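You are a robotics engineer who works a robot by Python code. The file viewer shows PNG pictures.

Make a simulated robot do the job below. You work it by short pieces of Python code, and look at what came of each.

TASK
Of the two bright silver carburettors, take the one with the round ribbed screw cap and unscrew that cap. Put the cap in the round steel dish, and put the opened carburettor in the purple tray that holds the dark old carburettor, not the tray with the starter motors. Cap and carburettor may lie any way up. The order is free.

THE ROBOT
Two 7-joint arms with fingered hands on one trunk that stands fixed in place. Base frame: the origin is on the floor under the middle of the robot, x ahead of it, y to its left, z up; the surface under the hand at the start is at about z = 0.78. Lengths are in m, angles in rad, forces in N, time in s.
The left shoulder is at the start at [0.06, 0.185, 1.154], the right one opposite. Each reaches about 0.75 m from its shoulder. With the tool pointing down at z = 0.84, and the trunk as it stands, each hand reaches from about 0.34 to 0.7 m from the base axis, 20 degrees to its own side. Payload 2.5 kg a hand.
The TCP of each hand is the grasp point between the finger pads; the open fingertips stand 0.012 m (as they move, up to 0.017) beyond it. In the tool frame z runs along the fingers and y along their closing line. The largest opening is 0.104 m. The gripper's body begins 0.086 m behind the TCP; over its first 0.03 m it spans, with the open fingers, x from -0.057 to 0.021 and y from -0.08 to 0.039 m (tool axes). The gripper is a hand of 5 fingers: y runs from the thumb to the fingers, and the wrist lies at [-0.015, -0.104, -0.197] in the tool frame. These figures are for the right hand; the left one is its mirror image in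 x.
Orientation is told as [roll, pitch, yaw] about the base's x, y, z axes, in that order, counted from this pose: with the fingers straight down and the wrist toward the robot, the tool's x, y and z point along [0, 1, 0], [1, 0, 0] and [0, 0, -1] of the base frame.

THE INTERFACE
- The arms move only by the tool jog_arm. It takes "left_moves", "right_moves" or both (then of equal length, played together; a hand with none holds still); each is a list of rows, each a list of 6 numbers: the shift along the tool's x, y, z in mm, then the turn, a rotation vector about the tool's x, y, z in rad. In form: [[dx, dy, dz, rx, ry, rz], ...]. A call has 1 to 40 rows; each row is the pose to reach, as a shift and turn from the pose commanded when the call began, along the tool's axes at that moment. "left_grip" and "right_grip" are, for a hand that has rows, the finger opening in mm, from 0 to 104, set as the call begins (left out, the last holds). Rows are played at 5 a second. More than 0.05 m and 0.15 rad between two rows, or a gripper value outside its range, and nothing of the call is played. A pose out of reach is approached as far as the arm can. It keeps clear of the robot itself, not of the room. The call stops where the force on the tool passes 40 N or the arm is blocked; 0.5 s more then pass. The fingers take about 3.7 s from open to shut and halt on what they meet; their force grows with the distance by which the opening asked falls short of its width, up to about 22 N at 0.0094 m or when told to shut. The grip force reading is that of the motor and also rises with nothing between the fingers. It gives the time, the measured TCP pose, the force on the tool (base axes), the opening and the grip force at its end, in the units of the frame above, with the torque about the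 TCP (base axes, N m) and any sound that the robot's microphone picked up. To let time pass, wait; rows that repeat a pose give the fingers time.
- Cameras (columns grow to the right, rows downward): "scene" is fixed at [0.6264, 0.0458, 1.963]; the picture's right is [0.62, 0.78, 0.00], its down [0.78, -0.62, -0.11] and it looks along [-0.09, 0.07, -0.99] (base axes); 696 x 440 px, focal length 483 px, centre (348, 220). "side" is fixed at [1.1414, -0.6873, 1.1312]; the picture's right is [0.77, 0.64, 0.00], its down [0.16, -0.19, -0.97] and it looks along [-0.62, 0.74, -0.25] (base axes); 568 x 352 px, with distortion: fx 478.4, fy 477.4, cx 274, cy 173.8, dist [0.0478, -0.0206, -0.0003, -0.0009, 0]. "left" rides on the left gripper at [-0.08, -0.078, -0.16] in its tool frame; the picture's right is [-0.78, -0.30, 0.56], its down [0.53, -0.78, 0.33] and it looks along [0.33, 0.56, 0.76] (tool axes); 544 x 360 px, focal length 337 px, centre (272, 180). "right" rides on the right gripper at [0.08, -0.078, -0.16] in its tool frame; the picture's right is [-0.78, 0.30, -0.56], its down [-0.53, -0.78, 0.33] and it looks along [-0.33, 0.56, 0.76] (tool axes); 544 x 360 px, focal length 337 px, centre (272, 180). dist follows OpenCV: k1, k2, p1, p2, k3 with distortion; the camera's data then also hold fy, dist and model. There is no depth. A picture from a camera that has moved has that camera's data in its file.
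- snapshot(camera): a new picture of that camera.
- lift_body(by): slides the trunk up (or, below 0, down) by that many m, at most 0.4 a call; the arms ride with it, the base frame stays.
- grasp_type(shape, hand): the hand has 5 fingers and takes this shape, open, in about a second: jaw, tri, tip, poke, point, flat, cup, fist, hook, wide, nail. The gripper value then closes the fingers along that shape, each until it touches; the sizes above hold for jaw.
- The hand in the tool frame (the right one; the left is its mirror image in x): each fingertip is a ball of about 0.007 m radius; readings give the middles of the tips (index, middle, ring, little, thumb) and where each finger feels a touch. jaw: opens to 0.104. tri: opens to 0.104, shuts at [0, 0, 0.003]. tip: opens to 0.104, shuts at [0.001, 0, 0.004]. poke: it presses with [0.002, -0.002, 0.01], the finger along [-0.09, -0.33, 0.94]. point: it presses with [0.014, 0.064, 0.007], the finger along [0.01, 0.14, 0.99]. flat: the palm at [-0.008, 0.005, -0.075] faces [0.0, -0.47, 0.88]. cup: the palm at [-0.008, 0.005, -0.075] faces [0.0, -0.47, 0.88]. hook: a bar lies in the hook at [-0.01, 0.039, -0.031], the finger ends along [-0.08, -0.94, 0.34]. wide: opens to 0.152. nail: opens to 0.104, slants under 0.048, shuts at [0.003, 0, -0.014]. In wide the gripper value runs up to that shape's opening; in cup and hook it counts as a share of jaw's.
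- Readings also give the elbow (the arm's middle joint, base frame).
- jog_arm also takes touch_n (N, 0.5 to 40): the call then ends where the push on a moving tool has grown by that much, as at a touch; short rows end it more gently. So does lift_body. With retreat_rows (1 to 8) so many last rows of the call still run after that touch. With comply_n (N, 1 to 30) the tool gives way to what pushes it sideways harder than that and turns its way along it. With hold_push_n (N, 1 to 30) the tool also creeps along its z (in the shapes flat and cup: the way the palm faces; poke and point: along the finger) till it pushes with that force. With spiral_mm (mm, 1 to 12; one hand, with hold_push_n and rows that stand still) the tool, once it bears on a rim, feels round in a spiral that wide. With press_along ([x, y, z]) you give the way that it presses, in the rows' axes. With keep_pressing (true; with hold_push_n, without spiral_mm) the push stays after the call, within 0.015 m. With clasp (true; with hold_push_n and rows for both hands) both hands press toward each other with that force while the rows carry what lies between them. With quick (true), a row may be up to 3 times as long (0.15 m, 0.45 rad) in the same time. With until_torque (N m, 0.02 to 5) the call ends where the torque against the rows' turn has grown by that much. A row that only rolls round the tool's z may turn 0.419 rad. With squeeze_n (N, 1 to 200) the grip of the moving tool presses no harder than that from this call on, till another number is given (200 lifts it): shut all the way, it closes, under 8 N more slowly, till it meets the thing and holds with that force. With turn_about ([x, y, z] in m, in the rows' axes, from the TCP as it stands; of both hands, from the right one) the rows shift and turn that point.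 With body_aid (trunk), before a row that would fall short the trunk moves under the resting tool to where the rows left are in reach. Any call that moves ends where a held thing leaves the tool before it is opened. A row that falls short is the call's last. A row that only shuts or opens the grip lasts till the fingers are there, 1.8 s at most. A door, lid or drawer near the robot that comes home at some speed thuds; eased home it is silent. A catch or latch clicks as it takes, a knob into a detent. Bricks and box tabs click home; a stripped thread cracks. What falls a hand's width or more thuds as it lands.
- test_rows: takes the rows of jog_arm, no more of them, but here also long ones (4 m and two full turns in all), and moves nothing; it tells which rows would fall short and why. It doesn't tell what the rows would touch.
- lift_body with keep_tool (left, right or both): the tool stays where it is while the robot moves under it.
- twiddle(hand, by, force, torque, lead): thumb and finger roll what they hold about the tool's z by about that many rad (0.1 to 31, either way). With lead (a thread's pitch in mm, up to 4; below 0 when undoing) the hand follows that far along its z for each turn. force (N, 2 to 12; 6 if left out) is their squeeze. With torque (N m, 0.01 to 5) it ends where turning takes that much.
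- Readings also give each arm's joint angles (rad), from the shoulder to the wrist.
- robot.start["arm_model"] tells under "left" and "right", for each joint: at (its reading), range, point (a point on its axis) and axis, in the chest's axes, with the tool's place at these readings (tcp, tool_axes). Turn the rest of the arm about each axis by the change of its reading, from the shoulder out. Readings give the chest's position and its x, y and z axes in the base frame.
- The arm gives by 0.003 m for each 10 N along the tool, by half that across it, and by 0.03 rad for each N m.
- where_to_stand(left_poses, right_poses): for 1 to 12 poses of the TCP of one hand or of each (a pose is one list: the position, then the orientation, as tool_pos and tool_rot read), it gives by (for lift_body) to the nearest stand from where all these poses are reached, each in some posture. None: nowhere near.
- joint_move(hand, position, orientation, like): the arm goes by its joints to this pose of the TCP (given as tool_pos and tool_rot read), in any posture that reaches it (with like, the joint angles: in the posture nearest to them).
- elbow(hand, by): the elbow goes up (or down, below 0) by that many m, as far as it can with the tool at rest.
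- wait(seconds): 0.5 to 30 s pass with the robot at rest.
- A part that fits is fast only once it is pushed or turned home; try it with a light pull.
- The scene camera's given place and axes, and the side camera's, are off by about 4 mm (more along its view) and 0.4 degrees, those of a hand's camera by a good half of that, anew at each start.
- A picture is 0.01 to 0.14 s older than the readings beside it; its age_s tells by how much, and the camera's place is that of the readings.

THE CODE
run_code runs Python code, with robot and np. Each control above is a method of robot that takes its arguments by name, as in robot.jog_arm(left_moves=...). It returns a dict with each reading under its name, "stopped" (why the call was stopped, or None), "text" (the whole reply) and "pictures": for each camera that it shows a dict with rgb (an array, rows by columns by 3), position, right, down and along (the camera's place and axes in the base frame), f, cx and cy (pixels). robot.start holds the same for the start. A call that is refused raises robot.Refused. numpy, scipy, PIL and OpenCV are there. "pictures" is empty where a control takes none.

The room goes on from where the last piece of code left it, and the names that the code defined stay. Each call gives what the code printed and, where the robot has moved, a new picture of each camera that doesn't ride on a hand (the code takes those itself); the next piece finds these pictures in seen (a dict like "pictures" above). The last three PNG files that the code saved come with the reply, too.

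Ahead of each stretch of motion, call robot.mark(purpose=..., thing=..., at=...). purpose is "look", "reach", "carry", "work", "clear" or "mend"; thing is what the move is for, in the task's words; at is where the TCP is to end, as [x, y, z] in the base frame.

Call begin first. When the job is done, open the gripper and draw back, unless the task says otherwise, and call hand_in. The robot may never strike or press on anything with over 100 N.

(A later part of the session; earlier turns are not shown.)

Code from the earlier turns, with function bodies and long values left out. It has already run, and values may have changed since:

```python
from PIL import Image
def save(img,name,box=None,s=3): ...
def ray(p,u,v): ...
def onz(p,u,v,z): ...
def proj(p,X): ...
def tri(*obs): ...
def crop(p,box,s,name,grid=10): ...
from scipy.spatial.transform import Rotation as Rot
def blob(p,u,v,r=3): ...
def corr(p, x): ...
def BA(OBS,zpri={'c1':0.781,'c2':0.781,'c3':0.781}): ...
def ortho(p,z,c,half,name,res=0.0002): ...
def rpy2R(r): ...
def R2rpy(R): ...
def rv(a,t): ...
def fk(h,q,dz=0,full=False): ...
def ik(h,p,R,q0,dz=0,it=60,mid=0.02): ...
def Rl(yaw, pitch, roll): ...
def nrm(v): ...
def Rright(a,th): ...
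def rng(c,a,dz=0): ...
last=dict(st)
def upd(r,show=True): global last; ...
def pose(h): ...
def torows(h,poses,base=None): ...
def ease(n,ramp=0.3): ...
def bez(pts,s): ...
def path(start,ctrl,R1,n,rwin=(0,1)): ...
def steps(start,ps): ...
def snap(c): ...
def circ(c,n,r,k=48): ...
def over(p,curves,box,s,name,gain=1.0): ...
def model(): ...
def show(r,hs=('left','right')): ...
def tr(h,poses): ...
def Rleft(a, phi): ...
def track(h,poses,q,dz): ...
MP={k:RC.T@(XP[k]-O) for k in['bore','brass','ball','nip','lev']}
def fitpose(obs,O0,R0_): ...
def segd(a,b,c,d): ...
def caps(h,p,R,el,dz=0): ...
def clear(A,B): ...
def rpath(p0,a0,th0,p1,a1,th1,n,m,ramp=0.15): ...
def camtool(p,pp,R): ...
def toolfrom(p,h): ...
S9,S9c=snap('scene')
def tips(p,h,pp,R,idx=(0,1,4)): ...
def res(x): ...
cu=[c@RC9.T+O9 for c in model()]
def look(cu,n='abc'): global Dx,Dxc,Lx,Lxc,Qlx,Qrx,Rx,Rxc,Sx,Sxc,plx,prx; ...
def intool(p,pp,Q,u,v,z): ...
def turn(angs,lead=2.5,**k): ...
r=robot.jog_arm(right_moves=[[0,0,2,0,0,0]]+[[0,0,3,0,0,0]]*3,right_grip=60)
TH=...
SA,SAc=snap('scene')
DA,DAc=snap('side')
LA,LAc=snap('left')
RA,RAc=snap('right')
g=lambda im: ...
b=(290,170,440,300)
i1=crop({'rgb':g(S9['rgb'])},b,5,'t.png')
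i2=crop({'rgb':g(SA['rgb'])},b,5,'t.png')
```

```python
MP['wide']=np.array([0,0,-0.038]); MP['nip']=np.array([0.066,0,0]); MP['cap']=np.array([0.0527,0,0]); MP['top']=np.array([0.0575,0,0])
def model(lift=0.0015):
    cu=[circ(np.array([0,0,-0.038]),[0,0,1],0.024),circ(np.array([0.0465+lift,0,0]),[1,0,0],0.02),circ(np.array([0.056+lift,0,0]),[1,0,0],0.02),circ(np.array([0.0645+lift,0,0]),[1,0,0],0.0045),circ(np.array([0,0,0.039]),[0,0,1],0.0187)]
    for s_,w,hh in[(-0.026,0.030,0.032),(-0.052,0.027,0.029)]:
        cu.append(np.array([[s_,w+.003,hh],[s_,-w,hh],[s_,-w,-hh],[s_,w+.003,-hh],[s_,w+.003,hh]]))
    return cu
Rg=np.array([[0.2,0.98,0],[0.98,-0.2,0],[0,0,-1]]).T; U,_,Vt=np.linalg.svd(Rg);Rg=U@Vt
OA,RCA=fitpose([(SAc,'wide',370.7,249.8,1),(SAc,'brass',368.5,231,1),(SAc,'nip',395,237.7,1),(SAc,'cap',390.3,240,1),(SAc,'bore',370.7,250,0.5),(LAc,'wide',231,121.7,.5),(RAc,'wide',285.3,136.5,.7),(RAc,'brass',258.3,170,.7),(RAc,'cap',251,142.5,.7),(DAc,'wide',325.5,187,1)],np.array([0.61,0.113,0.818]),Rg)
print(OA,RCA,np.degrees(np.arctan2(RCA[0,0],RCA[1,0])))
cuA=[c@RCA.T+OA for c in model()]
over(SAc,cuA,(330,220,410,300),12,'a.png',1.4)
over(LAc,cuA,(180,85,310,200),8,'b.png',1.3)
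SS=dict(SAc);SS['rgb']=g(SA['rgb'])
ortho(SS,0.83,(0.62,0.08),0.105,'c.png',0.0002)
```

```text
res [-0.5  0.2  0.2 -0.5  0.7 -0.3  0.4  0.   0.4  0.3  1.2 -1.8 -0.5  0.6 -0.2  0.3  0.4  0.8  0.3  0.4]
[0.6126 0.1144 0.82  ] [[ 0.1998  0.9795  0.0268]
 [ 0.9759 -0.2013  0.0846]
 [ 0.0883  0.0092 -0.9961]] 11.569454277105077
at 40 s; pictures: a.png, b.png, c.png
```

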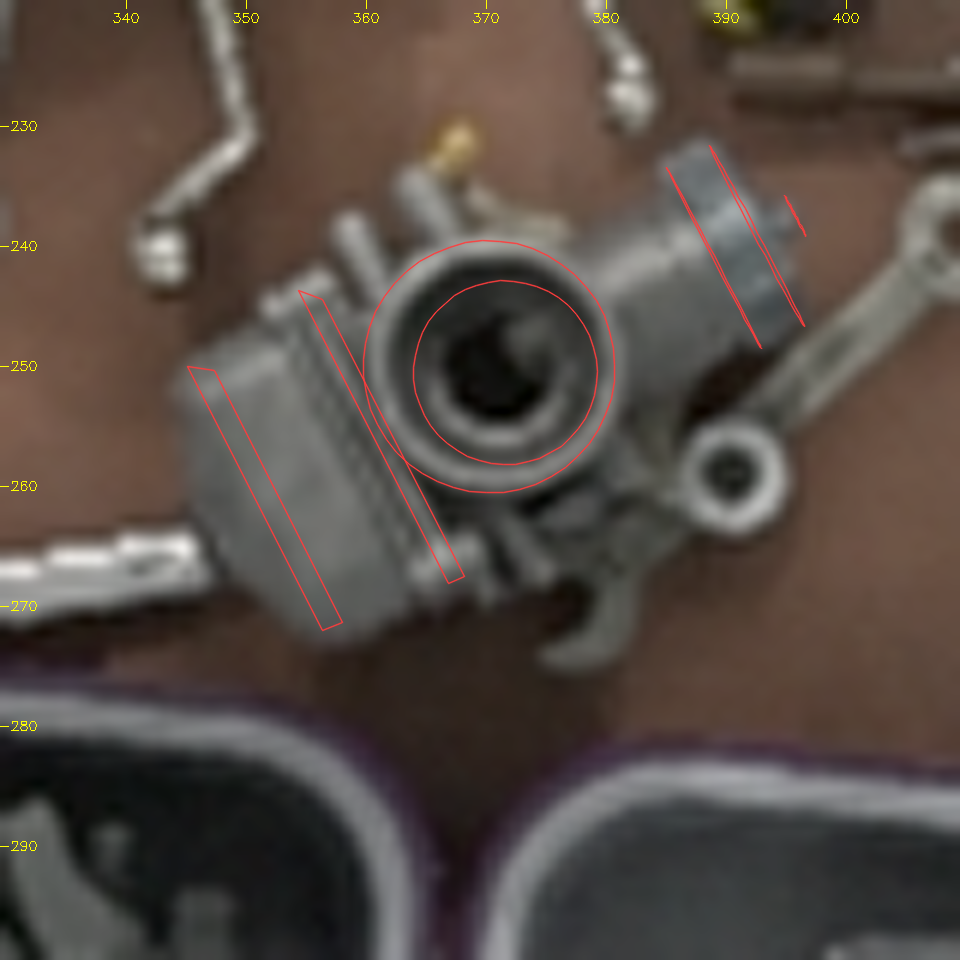

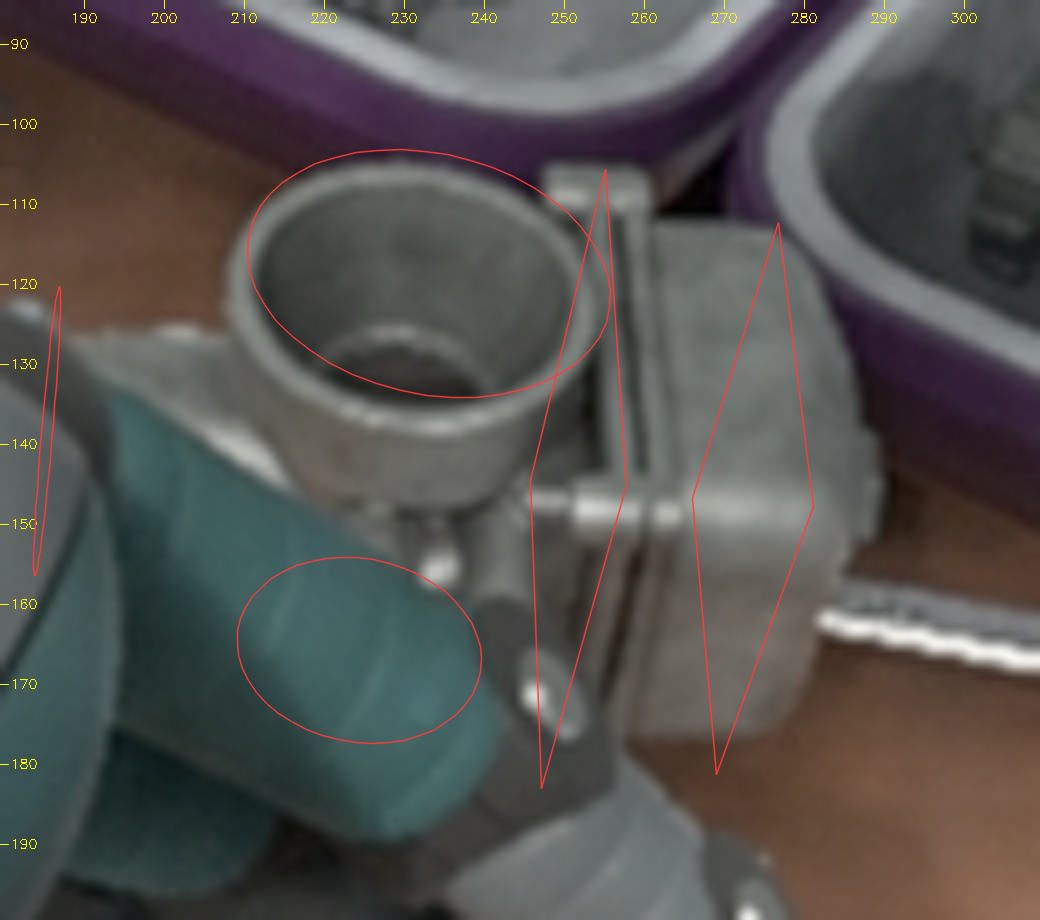

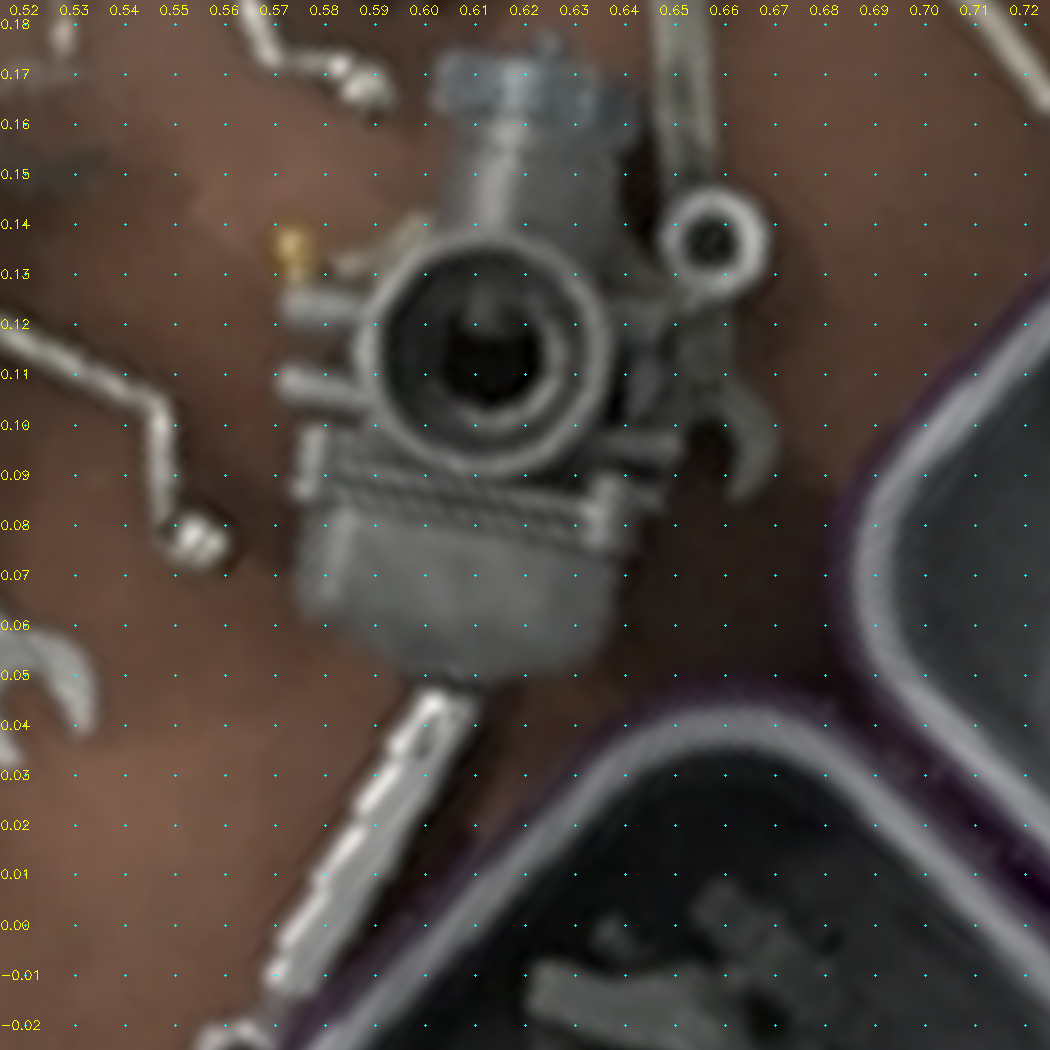

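```python
pR,RR=pose('right');pL,RL=pose('left')
def graspR(O_,R_,lean,pitch,s_=-0.031,c_=0.002,z_=0.0):
    R=R_@Rot.from_euler('XY',[-np.radians(pitch),np.radians(lean)]).as_matrix()
    return O_+R_@[s_,c_,z_]-0.0035*R[:,2],R
G2,RG2=graspR(OA,RCA,15,3);print(G2,RG2,R2rpy(RG2))
print(tr('right',[(G2-0.075*RG2[:,2],RG2),(G2,RG2)])['text'])
aT=RG2.T@RCA[:,0]; cT=RG2.T@(OA+RCA@MP['cap']-G2);print(aT,cT)
def Rhold(a,phi,Rref=None):
    Rref=RG2 if Rref is None else Rref
    a=nrm(a); a0=Rref@aT; x=np.cross(a0,a); ang=np.arctan2(np.linalg.norm(x),a0@a)
    return rv(a,phi)@rv(nrm(x),ang)@Rref
qg=track('right',path((pR,RR),[G2],RG2,8),last['right_joint angles'],0)[-1];print(qg.round(2))
for c,a in [((0.47,0.02,0.97),(-0.1,0.68,0.72)),((0.47,0.02,0.97),(-0.05,0.6,0.8)),((0.47,0.03,0.95),(-0.1,0.62,0.78)),((0.48,0.04,0.96),(-0.05,0.7,0.7))]:
    c=np.array(c);print('==',c,a)
    for lo,hi in[(-2.4,6.0)]:
        t=tr('left',[(c+0.05*nrm(a),Rright(a,0)),(c+0.05*nrm(a),Rright(a,lo/2)),(c+0.05*nrm(a),Rright(a,lo))]+[(c,Rright(a,th)) for th in np.arange(lo,hi+0.01,0.3)]);print(lo,hi,t['text'].split('left fingertips')[0][:400])
    ths=list(np.arange(0,-2.41,-0.3))+list(np.arange(-2.4,6.01,0.3))
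    T=track('left',[(c,Rright(a,th)) for th in ths],last['left_joint angles'],0)
    print(np.c_[ths,T][9::3].round(2))
    R=Rhold(a,0); p=c-R@cT
    T=track('right',path((G2,RG2),[p],R,10),qg[:7],0)
    print('R',T[-1].round(2),p,'wrist',(p+R@[-0.015,-0.104,-0.197]).round(3),'cam',(p+R@[0.08,-0.078,-0.16]).round(3),tr('right',[(G2,RG2),(p,R)])['text'][:60])
```

```text
[0.6079 0.0826 0.8205] [[ 0.1728  0.9767  0.1271]
 [ 0.9235 -0.2055  0.324 ]
 [ 0.3426  0.0613 -0.9375]] [ 0.3504 -0.0614 -0.2074]
every row is in reach
right fingertips at the last pose, as now bent (base frame): [[0.648, 0.085, 0.823], [0.645, 0.068, 0.817], [0.591, 0.043, 0.864], [0.587, 0.03, 0.866], [0.573, 0.092, 0.816]]
[ 0.9659 -0.      0.2588] [ 0.0809 -0.002   0.0251]
[ 1.25 -0.03 -1.67  0.86 -2.48  0.8  -1.52  0.    0.32 -0.16  1.07]
== [0.47 0.02 0.97] (-0.1, 0.68, 0.72)
-2.4 6.0 left hand would fall short: row 22 (row 22: joint 5, 7 at its end (1 is at the shoulder); short by 0.002 m and 0.192 rad; another posture of the arm reaches the last pose; with body_aid the robot looks for a place from which the rows are in reach)

[[-2.4   1.03  0.33 -0.61  0.98  1.97 -1.75 -2.02  0.    0.29  0.26  1.03]
 [-1.5   0.66  0.51 -0.47  1.48  1.95 -1.16 -1.17  0.    0.22  0.31  0.98]
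 [-0.6   0.54  0.72 -0.59  1.96  1.2  -0.69  0.32  0.    0.18  0.35  0.98]
 [ 0.3   0.63  0.47 -0.57  2.12  0.59 -1.46  1.47  0.    0.22  0.3   0.97]
 [ 1.2   0.96  0.3  -0.7   1.83  0.81 -1.98  2.29  0.01  0.28  0.25  1.02]
 [ 2.1   1.27  0.29 -0.94  1.31  1.44 -1.98  2.97  0.01  0.32  0.25  1.09]
 [ 3.    1.61  0.35 -1.71  0.9   2.48 -1.68  2.97  0.12  0.32  0.26  1.16]
 [ 3.9   1.57  0.39 -2.01  0.78  2.83 -1.64  2.97  0.27  0.32  0.27  1.14]
 [ 4.8   1.42  0.61 -1.9   1.01  2.83 -1.4   2.97  0.49  0.29  0.32  1.11]
 [ 5.7   1.36  0.93 -1.84  1.6   2.83 -0.7   2.97  0.72  0.23  0.39  1.11]]
R [ 0.75  0.95 -1.21  1.83 -2.5   0.09 -1.58  0.    0.18 -0.39  1.03] [ 0.4801 -0.0402  0.9113] wrist [ 0.362 -0.219  0.973] cam [ 0.379 -0.142  1.043] every row is in reach
right fingertips at the last pose, as 
== [0.47 0.02 0.97] (-0.05, 0.6, 0.8)
-2.4 6.0 left hand would fall short: row 22, 23 (row 22: joint 5, 7 at its end (1 is at the shoulder); short by 0.002 m and 0.244 rad; another posture of the arm reaches the last pose; with body_aid the robot looks for a place from which the rows are in reach)

[[-2.4   1.12  0.3  -0.69  0.9   1.94 -1.8  -1.97  0.    0.3   0.25  1.05]
 [-1.5   0.77  0.53 -0.56  1.46  1.91 -1.2  -1.07  0.    0.24  0.31  1.  ]
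 [-0.6   0.68  0.74 -0.68  1.94  1.19 -0.8   0.38  0.    0.2   0.36  1.  ]
 [ 0.3   0.8   0.51 -0.72  2.07  0.67 -1.52  1.51  0.    0.24  0.31  1.  ]
 [ 1.2   1.12  0.32 -0.87  1.74  0.92 -1.98  2.33  0.01  0.3   0.26  1.05]
 [ 2.1   1.4   0.25 -1.13  1.19  1.53 -1.98  2.97  0.    0.32  0.23  1.12]
 [ 3.    1.75  0.18 -2.12  0.74  2.77 -1.73  2.97  0.09  0.33  0.22  1.19]
 [ 3.9   1.61  0.3  -2.08  0.7   2.83 -1.7   2.97  0.28  0.32  0.25  1.15]
 [ 4.8   1.53  0.55 -2.03  0.97  2.83 -1.44  2.97  0.51  0.3   0.31  1.13]
 [ 5.7   1.6   0.86 -2.09  1.55  2.83 -0.76  2.97  0.75  0.25  0.38  1.15]]
R [ 0.52  0.87 -0.99  1.82 -2.56  0.07 -1.57  0.    0.16 -0.38  1.  ] [ 0.4757 -0.0335  0.9046] wrist [ 0.349 -0.212  0.949] cam [ 0.371 -0.145  1.026] every row is in reach
right fingertips at the last pose, as 
== [0.47 0.03 0.95] (-0.1, 0.62, 0.78)
-2.4 6.0 left hand would fall short: row 22 (row 22: joint 5, 7 at its end (1 is at the shoulder); short by 0.001 m and 0.209 rad; another posture of the arm reaches the last pose; with body_aid the robot looks for a place from which the rows are in reach)

[[-2.4   1.04  0.35 -0.68  0.97  1.94 -1.75 -2.02  0.    0.29  0.27  1.04]
 [-1.5   0.68  0.55 -0.52  1.47  1.93 -1.16 -1.17  0.    0.22  0.32  0.98]
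 [-0.6   0.55  0.75 -0.63  1.95  1.17 -0.7   0.31  0.    0.18  0.36  0.99]
 [ 0.3   0.62  0.48 -0.6   2.11  0.55 -1.47  1.44  0.    0.22  0.3   0.96]
 [ 1.2   0.95  0.3  -0.75  1.82  0.74 -1.98  2.26  0.01  0.28  0.25  1.01]
 [ 2.1   1.27  0.29 -1.01  1.3   1.41 -1.98  2.97  0.01  0.32  0.25  1.09]
 [ 3.    1.52  0.34 -1.55  0.9   2.27 -1.74  2.97  0.14  0.32  0.26  1.14]
 [ 3.9   1.59  0.37 -2.09  0.78  2.83 -1.62  2.97  0.27  0.32  0.27  1.15]
 [ 4.8   1.46  0.62 -1.99  1.02  2.83 -1.37  2.97  0.49  0.29  0.33  1.12]
 [ 5.7   1.45  0.95 -1.95  1.68  2.83 -0.55  2.97  0.72  0.23  0.39  1.12]]
R [ 0.62  0.85 -1.14  1.72 -2.52 -0.02 -1.63  0.    0.18 -0.38  1.  ] [ 0.48   -0.025   0.8864] wrist [ 0.361 -0.208  0.933] cam [ 0.378 -0.138  1.009] every row is in reach
right fingertips at the last pose, as 
== [0.48 0.04 0.96] (-0.05, 0.7, 0.7)
-2.4 6.0 left hand would fall short: row 22 (row 22: joint 5, 7 at its end (1 is at the shoulder); short by 0.001 m and 0.07 rad; another posture of the arm reaches the last pose; with body_aid the robot looks for a place from which the rows are in reach)

[[-2.4   1.1   0.27 -0.56  0.71  1.91 -1.89 -2.16  0.    0.3   0.25  1.05]
 [-1.5   0.69  0.46 -0.39  1.3   1.97 -1.32 -1.25  0.    0.23  0.3   0.98]
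 [-0.6   0.5   0.69 -0.5   1.83  1.42 -0.75  0.08  0.    0.18  0.35  0.97]
 [ 0.3   0.63  0.56 -0.55  2.04  0.74 -1.35  1.41  0.    0.21  0.32  0.98]
 [ 1.2   0.93  0.34 -0.63  1.76  0.84 -1.96  2.16  0.    0.28  0.26  1.01]
 [ 2.1   1.27  0.32 -0.94  1.21  1.45 -1.98  2.85  0.    0.31  0.25  1.09]
 [ 3.    1.48  0.27 -1.48  0.64  2.28 -1.88  2.97  0.09  0.33  0.24  1.13]
 [ 3.9   1.47  0.34 -1.89  0.57  2.83 -1.78  2.97  0.25  0.32  0.26  1.12]
 [ 4.8   1.34  0.58 -1.81  0.86  2.83 -1.51  2.97  0.47  0.29  0.32  1.1 ]
 [ 5.7   1.29  0.85 -1.82  1.3   2.83 -1.05  2.97  0.72  0.25  0.37  1.09]]
R [ 0.67  0.86 -1.11  1.84 -2.66  0.24 -1.49  0.    0.19 -0.38  1.01] [ 0.4858 -0.0222  0.9028] wrist [ 0.361 -0.194  0.973] cam [ 0.383 -0.116  1.04 ] every row is in reach
right fingertips at the last pose, as
at 40 s; pictures: scene, side
```

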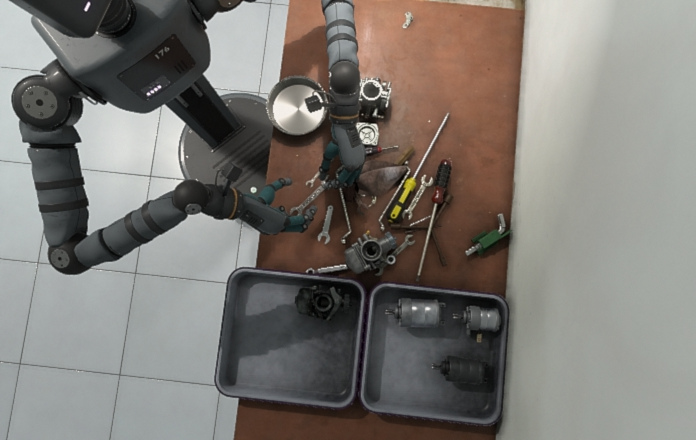

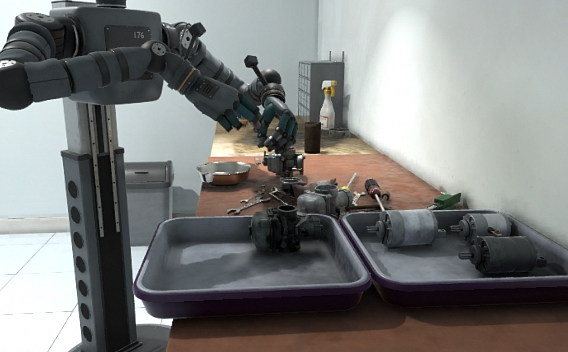

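```python
qm=np.array([1.627, 0.656, -1.744, 2.098, -2.304, 0.834, -0.939])
p_,R_=fk('left',qm);print(p_,R2rpy(R_))
for c,a in [((0.465,0.03,0.97),(-0.1,0.68,0.72)),((0.46,0.04,0.965),(-0.1,0.72,0.68))]:
    c=np.array(c);print('==',c,a)
    ths=list(np.arange(0,9.01,0.3))
    q0,e,_=ik('left',c,Rright(a,0),qm,0,40,0.01)
    T=track('left',[(c,Rright(a,th)) for th in ths],q0,0)
    print(np.c_[ths,T][::2].round(2))
CW2=np.array([0.46,0.035,0.97]);AW2=nrm([-0.1,0.68,0.72])
WAIT=CW2+0.15*AW2
qw,e,_=ik('left',WAIT,Rright(AW2,0.3),qm,0,40,0.01);print(WAIT,qw,e)
qa=np.array(last['left_joint angles'])
CR=caps('right',pR,RR,np.array(last['right_elbow']))
for s_ in np.linspace(0,1,11):
    p_,R_,pts,_=fk('left',qa+(qw-qa)*s_,0,True); cl=caps('left',p_,R_,pts[3])
    print(round(s_,1),p_.round(3),cl['cam'][1].round(3),clear(cl,CR),clear(cl,caps('right',G2-0.075*RG2[:,2],RG2,qg[8:])))
```

```text
[ 0.4348 -0.0556  0.9827] [-0.7939  0.1736  0.0995]
== [0.465 0.03  0.97 ] (-0.1, 0.68, 0.72)
[[ 0.    1.3   0.96 -1.49  2.14 -2.49  0.73 -1.32  0.    0.22  0.4   1.11]
 [ 0.6   1.36  0.79 -1.39  2.1  -2.22  1.23 -0.92  0.    0.26  0.36  1.11]
 [ 1.2   1.46  0.62 -1.37  1.86 -1.86  1.51 -0.57  0.    0.29  0.33  1.13]
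 [ 1.8   1.52  0.49 -1.39  1.53 -1.51  1.65 -0.28  0.    0.31  0.3   1.15]
 [ 2.4   1.53  0.4  -1.41  1.19 -1.18  1.74 -0.02  0.    0.32  0.27  1.15]
 [ 3.    1.47  0.38 -1.41  0.94 -0.9   1.77  0.3   0.    0.32  0.27  1.13]
 [ 3.6   1.36  0.46 -1.36  0.93 -0.67  1.64  0.71  0.    0.31  0.29  1.11]
 [ 4.2   1.23  0.65 -1.32  1.17 -0.5   1.29  1.14  0.    0.28  0.33  1.08]
 [ 4.8   1.13  0.85 -1.33  1.51 -0.4   0.79  1.56  0.    0.24  0.38  1.08]
 [ 5.4   1.26  1.01 -1.58  1.84 -0.36  0.21  2.05  0.    0.21  0.4   1.1 ]
 [ 6.    1.75  0.95 -2.11  2.09  0.1  -0.34  2.3   0.    0.23  0.39  1.17]
 [ 6.6   1.79  0.84 -1.98  2.15  0.75 -0.79  2.33  0.    0.25  0.37  1.19]
 [ 7.2   1.74  0.69 -1.75  1.99  1.23 -1.16  2.52  0.    0.28  0.34  1.19]
 [ 7.8   1.69  0.56 -1.63  1.69  1.62 -1.42  2.73  0.    0.3   0.31  1.18]
 [ 8.4   1.64  0.45 -1.58  1.35  1.94 -1.6   2.96  0.    0.31  0.28  1.17]
 [ 9.    1.81  0.33 -2.05  1.04  2.62 -1.55  2.97  0.03  0.32  0.26  1.2 ]]
== [0.46  0.04  0.965] (-0.1, 0.72, 0.68)
[[ 0.    1.21  1.03 -1.45  2.15 -2.52  0.64 -1.32  0.    0.21  0.41  1.1 ]
 [ 0.6   1.28  0.86 -1.34  2.13 -2.23  1.16 -0.94  0.    0.24  0.38  1.1 ]
 [ 1.2   1.39  0.69 -1.32  1.91 -1.87  1.47 -0.59  0.    0.28  0.34  1.12]
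 [ 1.8   1.47  0.56 -1.34  1.59 -1.51  1.62 -0.31  0.    0.3   0.31  1.13]
 [ 2.4   1.48  0.48 -1.37  1.25 -1.18  1.71 -0.04  0.    0.31  0.29  1.13]
 [ 3.    1.43  0.44 -1.38  0.99 -0.89  1.75  0.27  0.    0.31  0.28  1.12]
 [ 3.6   1.32  0.51 -1.34  0.95 -0.64  1.64  0.66  0.    0.3   0.3   1.1 ]
 [ 4.2   1.18  0.68 -1.3   1.16 -0.45  1.32  1.08  0.    0.27  0.34  1.07]
 [ 4.8   1.06  0.88 -1.29  1.49 -0.32  0.84  1.46  0.    0.23  0.38  1.07]
 [ 5.4   1.11  1.04 -1.45  1.83 -0.24  0.27  1.89  0.    0.2   0.41  1.09]
 [ 6.    1.55  1.04 -1.93  2.09  0.13 -0.29  2.18  0.    0.21  0.41  1.14]
 [ 6.6   1.63  0.94 -1.84  2.17  0.72 -0.77  2.26  0.    0.24  0.39  1.16]
 [ 7.2   1.61  0.78 -1.64  2.04  1.19 -1.17  2.48  0.    0.27  0.36  1.16]
 [ 7.8   1.6   0.64 -1.53  1.75  1.57 -1.42  2.71  0.    0.29  0.33  1.16]
 [ 8.4   1.57  0.52 -1.5   1.41  1.9  -1.59  2.95  0.    0.3   0.3   1.16]
 [ 9.    1.74  0.42 -1.95  1.1   2.54 -1.55  2.97  0.03  0.31  0.28  1.19]]
[0.4449 0.1375 1.0785] [ 1.7761  1.2877 -1.5029  2.1808 -1.7239  0.9696 -1.5528] 1.9243563822903192e-16
0.0 [0.428 0.127 0.927] [0.33  0.186 1.116] (np.float64(0.064), 'fing', 'fing') (np.float64(0.079), 'palm', 'cam')
0.1 [0.483 0.139 0.97 ] [0.308 0.158 1.102] (np.float64(0.065), 'fing', 'fing') (np.float64(0.024), 'palm', 'cam')
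0.2 [0.521 0.142 1.034] [0.304 0.15  1.072] (np.float64(0.087), 'thumb', 'fing') (np.float64(-0.007), 'fing', 'cam')
0.3 [0.534 0.133 1.106] [0.325 0.164 1.044] (np.float64(0.086), 'cam', 'thumb') (np.float64(0.014), 'fing', 'cam')
0.4 [0.522 0.11  1.171] [0.365 0.193 1.041] (np.float64(0.06), 'palm', 'cam') (np.float64(0.046), 'palm', 'cam')
0.5 [0.49  0.077 1.213] [0.407 0.225 1.071] (np.float64(0.022), 'palm', 'cam') (np.float64(0.062), 'palm', 'fore')
0.6 [0.451 0.046 1.221] [0.436 0.246 1.13 ] (np.float64(-0.002), 'palm', 'cam') (np.float64(0.046), 'fing', 'fore')
0.7 [0.421 0.028 1.197] [0.439 0.247 1.199] (np.float64(0.0), 'fing', 'cam') (np.float64(0.024), 'fing', 'fore')
0.8 [0.41  0.034 1.153] [0.421 0.229 1.255] (np.float64(0.008), 'thumb', 'cam') (np.float64(0.006), 'fing', 'fore')
0.9 [0.42  0.071 1.107] [0.391 0.2   1.283] (np.float64(0.035), 'thumb', 'cam') (np.float64(-0.003), 'fing', 'cam')
1.0 [0.445 0.137 1.079] [0.365 0.175 1.281] (np.float64(0.09), 'thumb', 'thumb') (np.float64(0.016), 'fing', 'cam')
at 40 s; pictures: none, as the robot has not moved
```

```python
pg2=G2-0.075*RG2[:,2]
prp=path((pR,RR),[pg2-0.06*RG2[:,2],pg2],RG2,10)
TRp=track('right',prp,last['right_joint angles'],0)
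for W,th in[((0.42,0.25,1.05),0.3),((0.40,0.24,1.0),0.3),((0.42,0.28,1.02),0.3),((0.43,0.22,1.03),0.3)]:
    W=np.array(W);qw,e,el=ik('left',W,Rright(AW2,th),qm,0,40,0.01)
    cs=[];zs=[]
    for s_ in np.linspace(0,1,15):
        p_,R_,pts,_=fk('left',qa+(qw-qa)*s_,0,True); cl=caps('left',p_,R_,pts[3]); cs.append(clear(cl,CR));zs.append(p_)
    print(W,qw.round(2),round(e,4),min(cs[2:]),np.min(zs,0),np.max(zs,0),min(clear(cl,caps('right',*a_,x[8:])) for a_,x in zip(prp,TRp)))
```

```text
[0.42 0.25 1.05] [ 1.69  1.64 -1.52  2.08 -1.42  0.88 -2.12] 0.0 (np.float64(0.083), 'fing', 'fing') [0.42   0.1266 0.9275] [0.5446 0.25   1.2013] (np.float64(0.134), 'fing', 'cam')
[0.4  0.24 1.  ] [ 1.56  1.72 -1.59  2.2  -1.54  0.69 -2.09] 0.0 (np.float64(0.078), 'fing', 'fing') [0.4    0.1266 0.9275] [0.5362 0.24   1.1581] (np.float64(0.147), 'fing', 'cam')
[0.42 0.28 1.02] [ 1.64  1.69 -1.58  2.01 -1.34  0.79 -2.32] 0.0 (np.float64(0.084), 'fing', 'fing') [0.42   0.1266 0.9275] [0.5509 0.28   1.1734] (np.float64(0.17), 'fing', 'cam')
[0.43 0.22 1.03] [ 1.64  1.57 -1.55  2.13 -1.57  0.8  -1.96] 0.0 (np.float64(0.079), 'fing', 'fing') [0.4284 0.1088 0.9275] [0.5414 0.22   1.1836] (np.float64(0.109), 'fing', 'cam')
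at 40 s; pictures: none, as the robot has not moved
```

```python
W=np.array([0.43,0.22,1.03])
robot.mark(purpose='mend',thing='round ribbed screw cap',at=[float(v) for v in W])
show(robot.joint_move(hand='left',position=[float(v) for v in W],orientation=[float(v) for v in R2rpy(Rright(AW2,0.3))],like=[float(v) for v in qw]),['left'])
if last['stopped'] is None:
    show(robot.grasp_type(shape='tri',hand='left'),['left_fingertips'])
    robot.mark(purpose='mend',thing='silver carburettor with the ribbed screw cap',at=[float(v) for v in G2])
    pg2=G2-0.07*RG2[:,2]
    prp=path(pose('right'),[pg2-0.08*RG2[:,2],pg2],RG2,10)
    show(robot.jog_arm(right_moves=torows('right',prp),right_grip=86),['right'])
    RB,RBc=snap('right');DB,DBc=snap('side')
    over(RBc,cuA,(60,130,340,360),4,'a.png',1.3)
    over(DBc,cuA,(240,100,400,240),6,'b.png',1.3)
```

```text
t: 44.1
left_tool_pos: [0.431, 0.2209, 1.0309]
left_tool_rot: [-0.75, 0.135, 0.289]
left_ft_force: [-0.3, -1.1, 0.4]
left_ft_torque: [-0.02, 0.0, 0.0]
left_width: 0.0
left_finger_force: 2.7
left_fingertips: [[-0.007, 0.0052, 0.0044], [0.0112, 0.0038, 0.0044], [0.028, 0.0037, -0.0006], [0.0417, 0.0059, -0.012], [0.0011, -0.0026, 0.0024]]
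left_joint angles: [1.333, 1.578, -1.232, 2.149, -1.571, 0.805, -1.95]
left_elbow: [0.0784, 0.4542, 1.1567]
chest position: [0.0034, 0.0011, 1.1526]
t: 45.0
left_fingertips: [[-0.0091, 0.0555, 0.0044], [0.0095, 0.0575, 0.0062], [0.0248, -0.0087, -0.0527], [0.0359, -0.0082, -0.0584], [0.0002, -0.0548, 0.0035]]
chest position: [0.0034, 0.0011, 1.1526]
t: 47.5
right_tool_pos: [0.5993, 0.0607, 0.886]
right_tool_rot: [0.353, -0.06, -0.209]
right_ft_force: [-0.2, 0.6, 0.4]
right_ft_torque: [-0.01, -0.04, 0.03]
right_width: 0.0871
right_finger_force: 0.0
right_fingertips: [[0.0092, 0.0503, 0.0037], [-0.0085, 0.0495, 0.0043], [-0.0248, -0.0071, -0.0552], [-0.0364, -0.0079, -0.0621], [0.0001, -0.0507, 0.0034]]
right_joint angles: [1.295, 0.154, -1.482, 1.194, -2.498, 1.037, -1.581]
right_elbow: [0.3222, -0.2062, 1.0805]
right joints allow a turn about the tool's z of: [0.873, -0.698]
chest position: [0.0049, 0.0011, 1.1532]
at 48 s; pictures: scene, side, a.png, b.png
```

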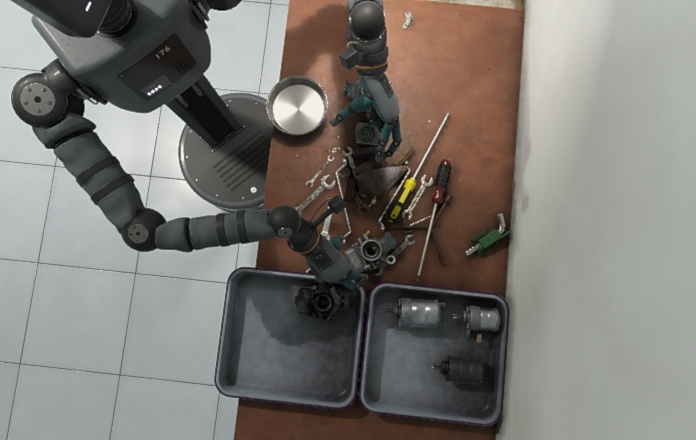

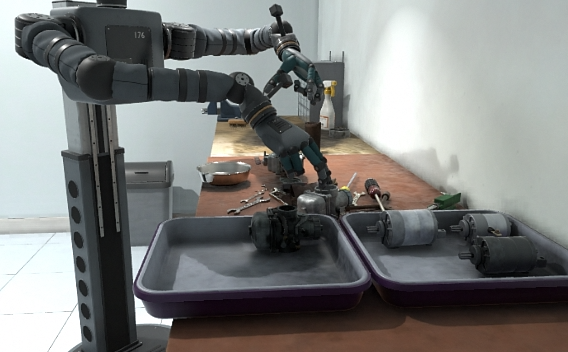

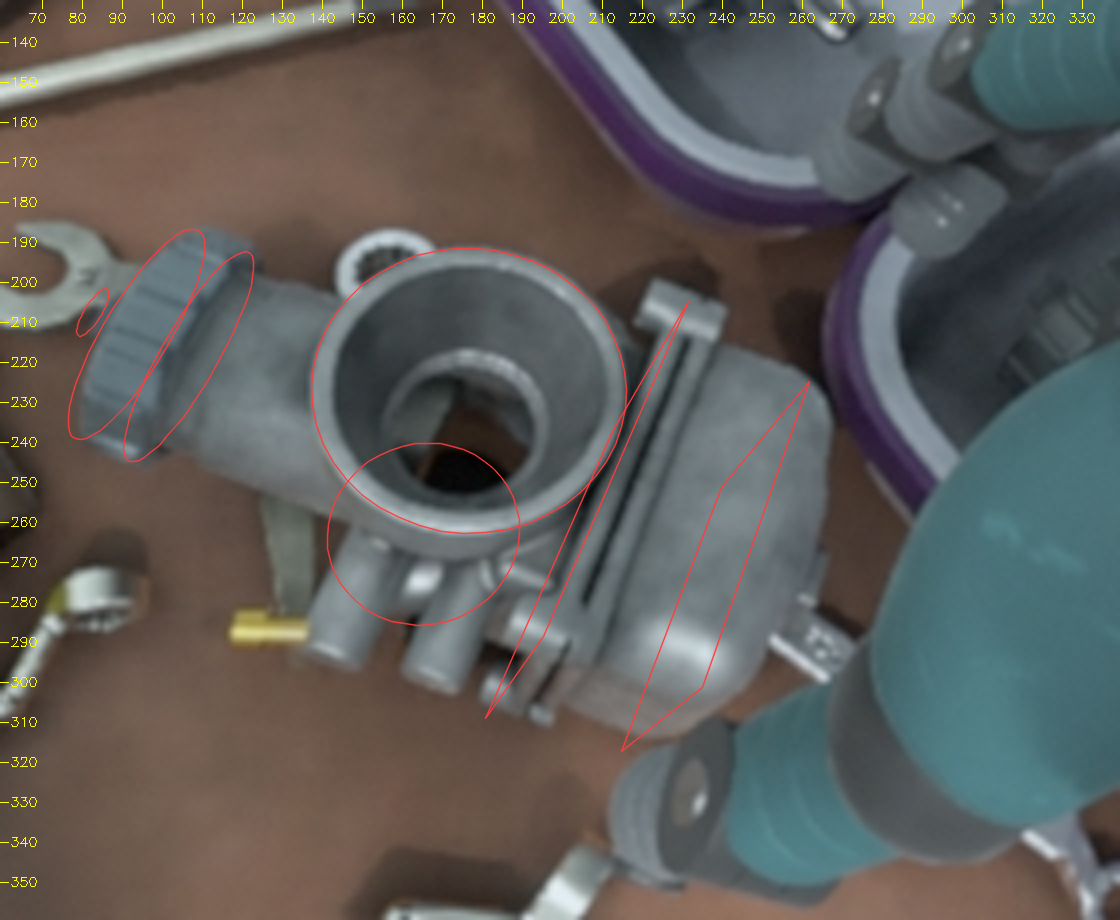

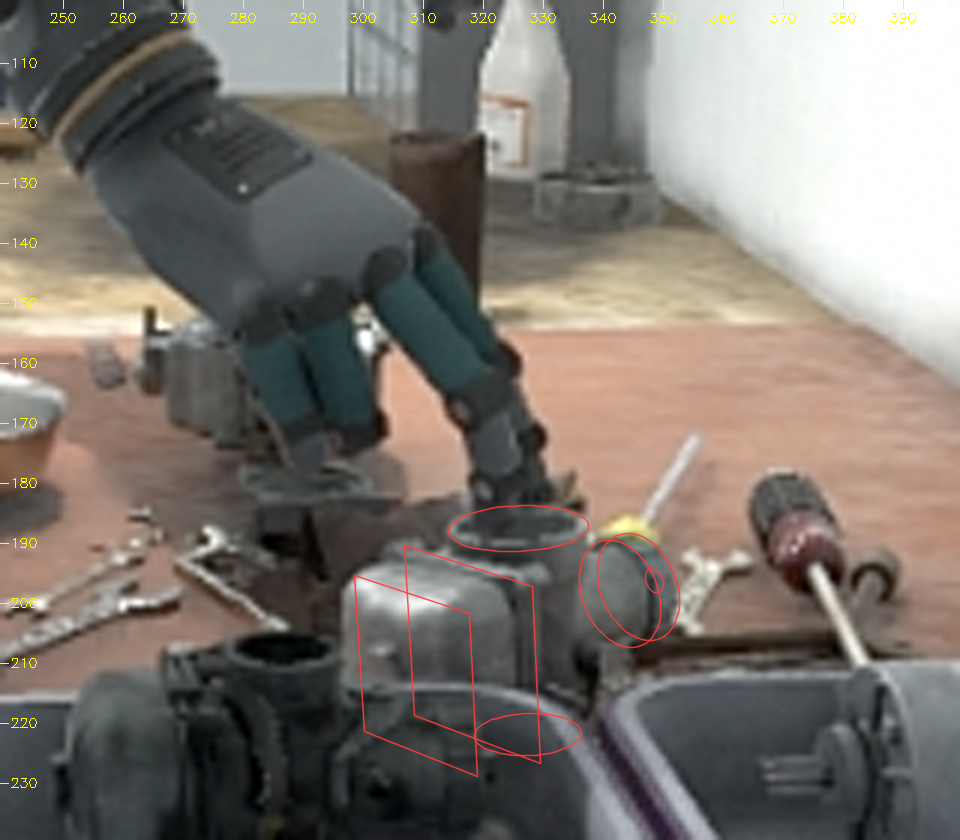

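```python
LB,LBc=snap('left')
pA,QA=toolfrom(RA,'right'); pB,QB=toolfrom(RB,'right')
def rel(p,pp,Q):
    q=dict(p);q['position']=Q.T@(p['position']-pp)
    for k in['right','down','along']:q[k]=Q.T@p[k]
    return q
print('ring PIP',tri((rel(LAc,pA,QA),461,113),(rel(DAc,pA,QA),238,125.5),(rel(DBc,pB,QB),300.5,170)))
print('little PIP',tri((rel(DAc,pA,QA),228.5,127.5),(rel(DBc,pB,QB),291,173.5)))
# tray rim height: rim lines in scene against the right and left cameras
for z in[0.82,0.825,0.83,0.835]:
    pts=[onz(SAc,u,v,z) for u,v in[(335,278.3),(350,280),(358.5,284),(362.3,293)]]
    print(z,[proj(RBc,x).round(0) for x in pts],[proj(DBc,x).round(1) for x in pts])
over(LB,[],(150,0,450,260),4,'a.png',1.3)
```

```text
ring PIP (array([-0.0272,  0.0233, -0.0334]), [0.0017, 0.0018, 0.003])
little PIP (array([-0.0375,  0.004 , -0.0317]), [0.0025, 0.0025])
0.82 [array([311., 274.]), array([282., 238.]), array([273., 214.]), array([282., 194.])] [array([294.5, 217.7]), array([312.8, 217.2]), array([324.1, 218.1]), array([331.9, 221.5])]
0.825 [array([313., 272.]), array([284., 235.]), array([274., 211.]), array([283., 191.])] [array([294.6, 215.2]), array([312.8, 214.7]), array([324.2, 215.6]), array([331.9, 219. ])]
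0.83 [array([316., 269.]), array([286., 233.]), array([276., 209.]), array([285., 188.])] [array([294.8, 212.7]), array([312.9, 212.2]), array([324.2, 213.1]), array([331.9, 216.4])]
0.835 [array([318., 267.]), array([288., 230.]), array([278., 206.]), array([287., 185.])] [array([294.9, 210.2]), array([312.9, 209.8]), array([324.2, 210.7]), array([331.9, 213.9])]
at 50 s; pictures: a.png
```

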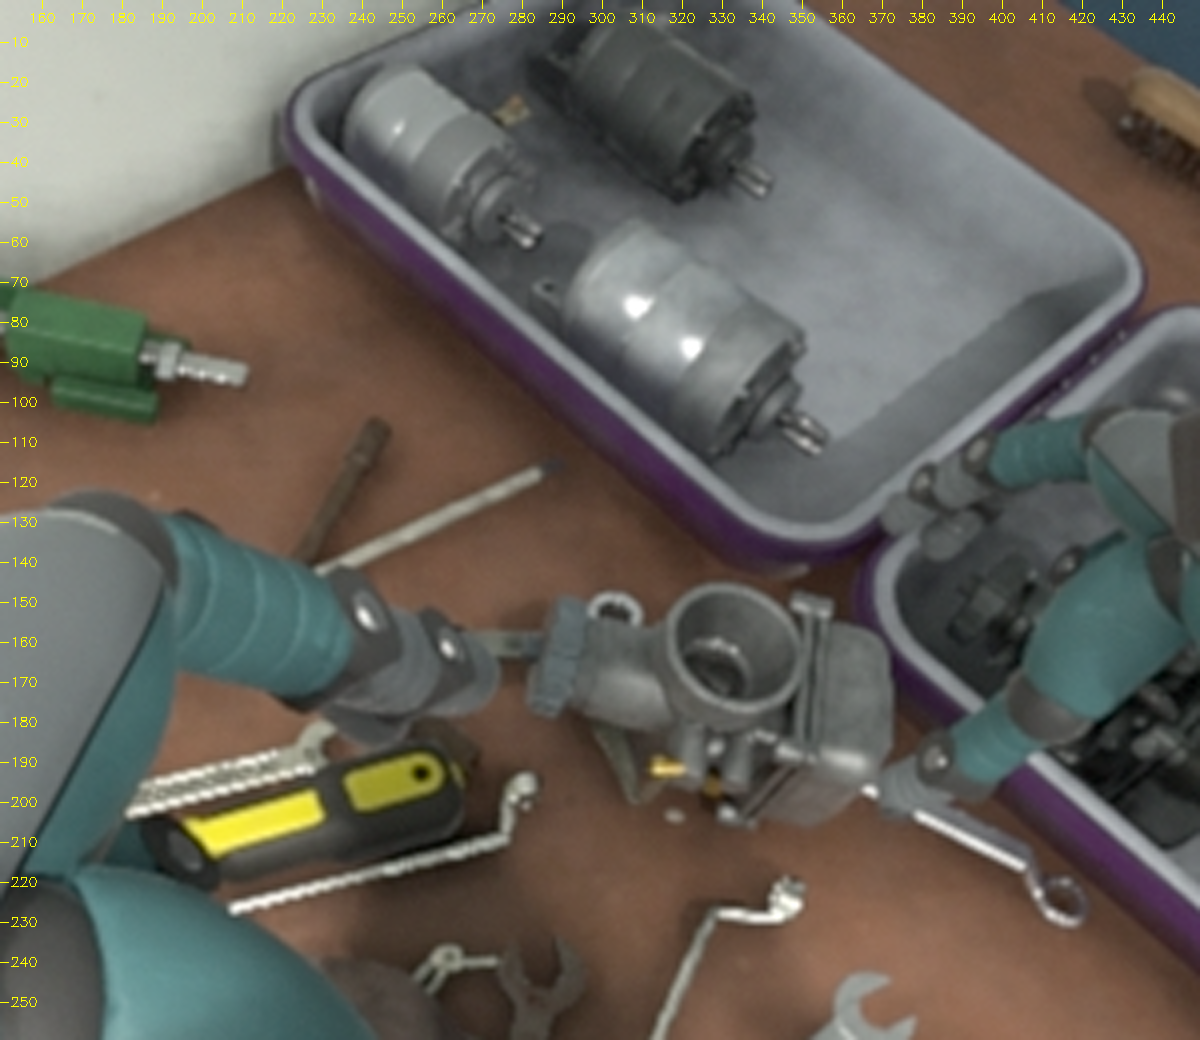

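```python
G2,RG2=graspR(OA,RCA,14,3,s_=-0.032,c_=0.002,z_=-0.001)
base=((pB+pose('right')[0])/2,QB)
ps=path(base,[G2],RG2,8)
show(robot.jog_arm(right_moves=torows('right',ps,base)),['right'])
RB2,RB2c=snap('right');LB,LBc=snap('left')
over(RB2c,cuA,(40,70,360,360),3,'a.png',1.3)
over(LB,[],(260,90,440,250),6,'b.png',1.3)
```

```text
t: 53.7
right_tool_pos: [0.6087, 0.0824, 0.8216]
right_tool_rot: [0.338, -0.061, -0.199]
right_ft_force: [0.1, -0.3, 0.3]
right_ft_torque: [-0.03, -0.03, 0.02]
right_width: 0.0871
right_finger_force: 0.1
right_fingertips: [[0.0092, 0.0503, 0.0037], [-0.0085, 0.0495, 0.0043], [-0.0248, -0.0071, -0.0552], [-0.0364, -0.0079, -0.0621], [0.0001, -0.0507, 0.0034]]
right_joint angles: [1.197, -0.01, -1.538, 0.888, -2.559, 0.857, -1.593]
right_elbow: [0.3126, -0.1619, 1.0537]
right joints allow a turn about the tool's z of: [0.524, -0.524]
chest position: [0.0049, 0.0013, 1.1532]
at 54 s; pictures: scene, side, a.png, b.png
```

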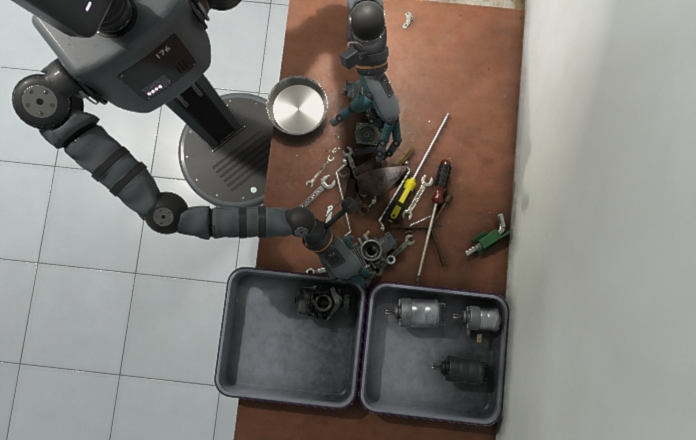

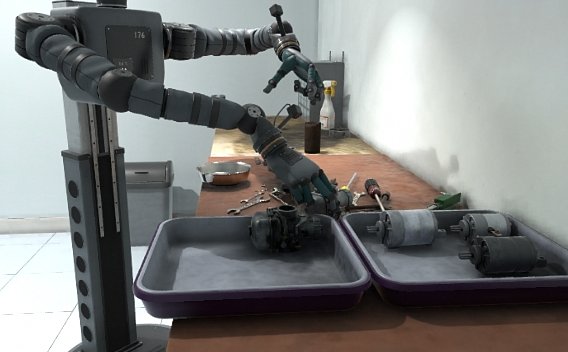

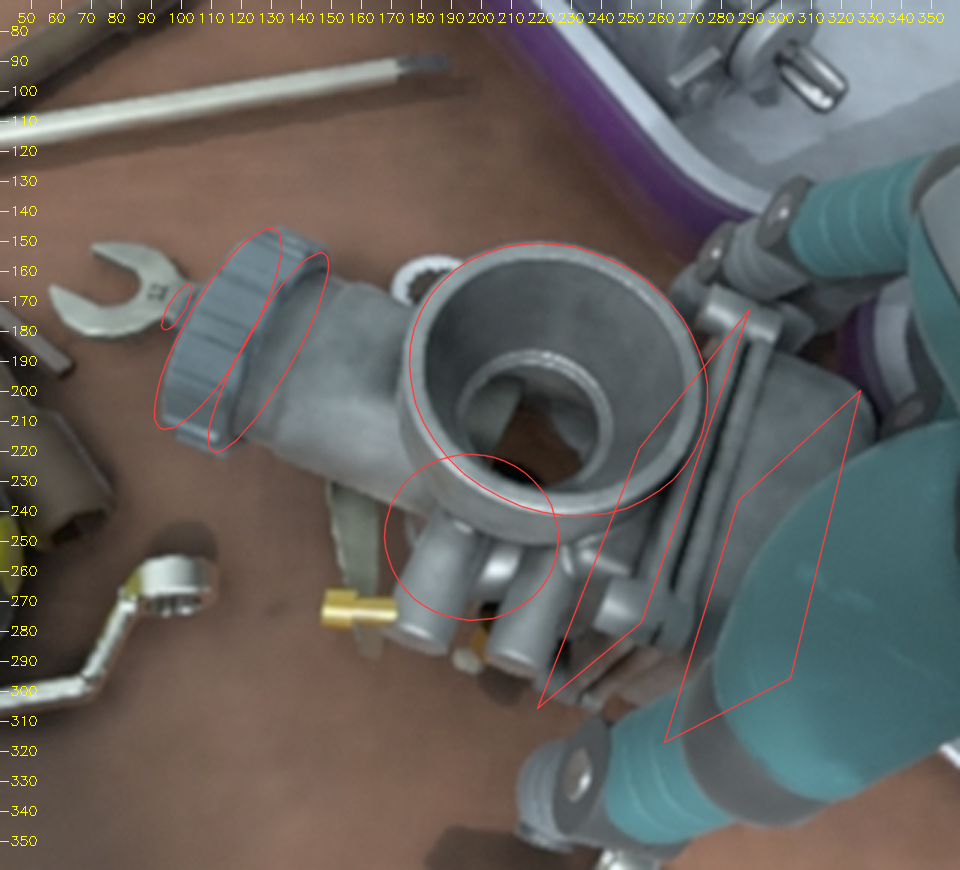

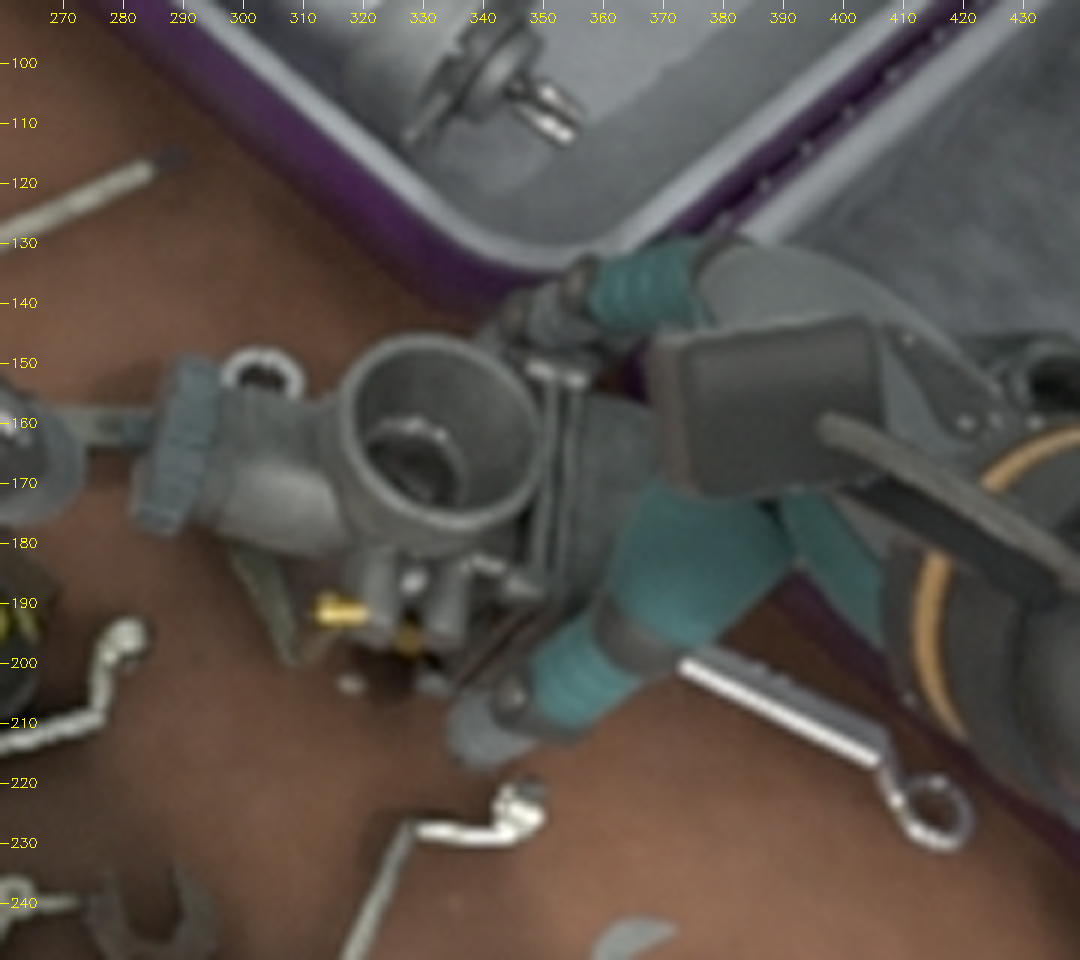

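```python
show(robot.jog_arm(right_moves=[[0,0,0,0,0,0]],right_grip=0),['right'])
RB3,RB3c=snap('right');LB,LBc=snap('left')
pB,QB=toolfrom(RB3,'right')
for t_ in last['right_touch']:
    if t_: print(RCA.T@(pB+QB@t_-OA))
over(RB3c,cuA,(40,70,360,360),3,'a.png',1.3)
over(LB,[],(260,90,440,250),6,'b.png',1.3)
```

```text
t: 58.7
right_tool_pos: [0.6086, 0.0824, 0.8214]
right_tool_rot: [0.338, -0.06, -0.199]
right_ft_force: [-1.7, 0.9, 0.7]
right_mean force: [0.02, 0.16, 0.01]
right_ft_torque: [-0.05, 0.05, 0.04]
right_width: 0.0515
right_finger_force: 21.9
right_fingertips: [[0.0097, 0.0299, 0.003], [-0.009, 0.0357, 0.0042], [-0.0249, -0.0067, -0.0612], [-0.036, -0.007, -0.0666], [0.0, -0.0359, 0.0026]]
right_touch: [[0.0074, 0.0288, -0.0011], [-0.009, 0.0321, 0.004], -, -, [0.0002, -0.0304, 0.0031]]
right_joint angles: [1.197, -0.009, -1.538, 0.887, -2.553, 0.853, -1.599]
right_elbow: [0.3126, -0.1619, 1.0537]
right joints allow a turn about the tool's z of: [0.524, -0.524]
chest position: [0.0046, 0.0016, 1.1532]
[-0.0242  0.03   -0.0087]
[-0.0388  0.0338  0.0001]
[-0.0307 -0.0288  0.    ]
at 59 s; pictures: scene, side, a.png, b.png
```

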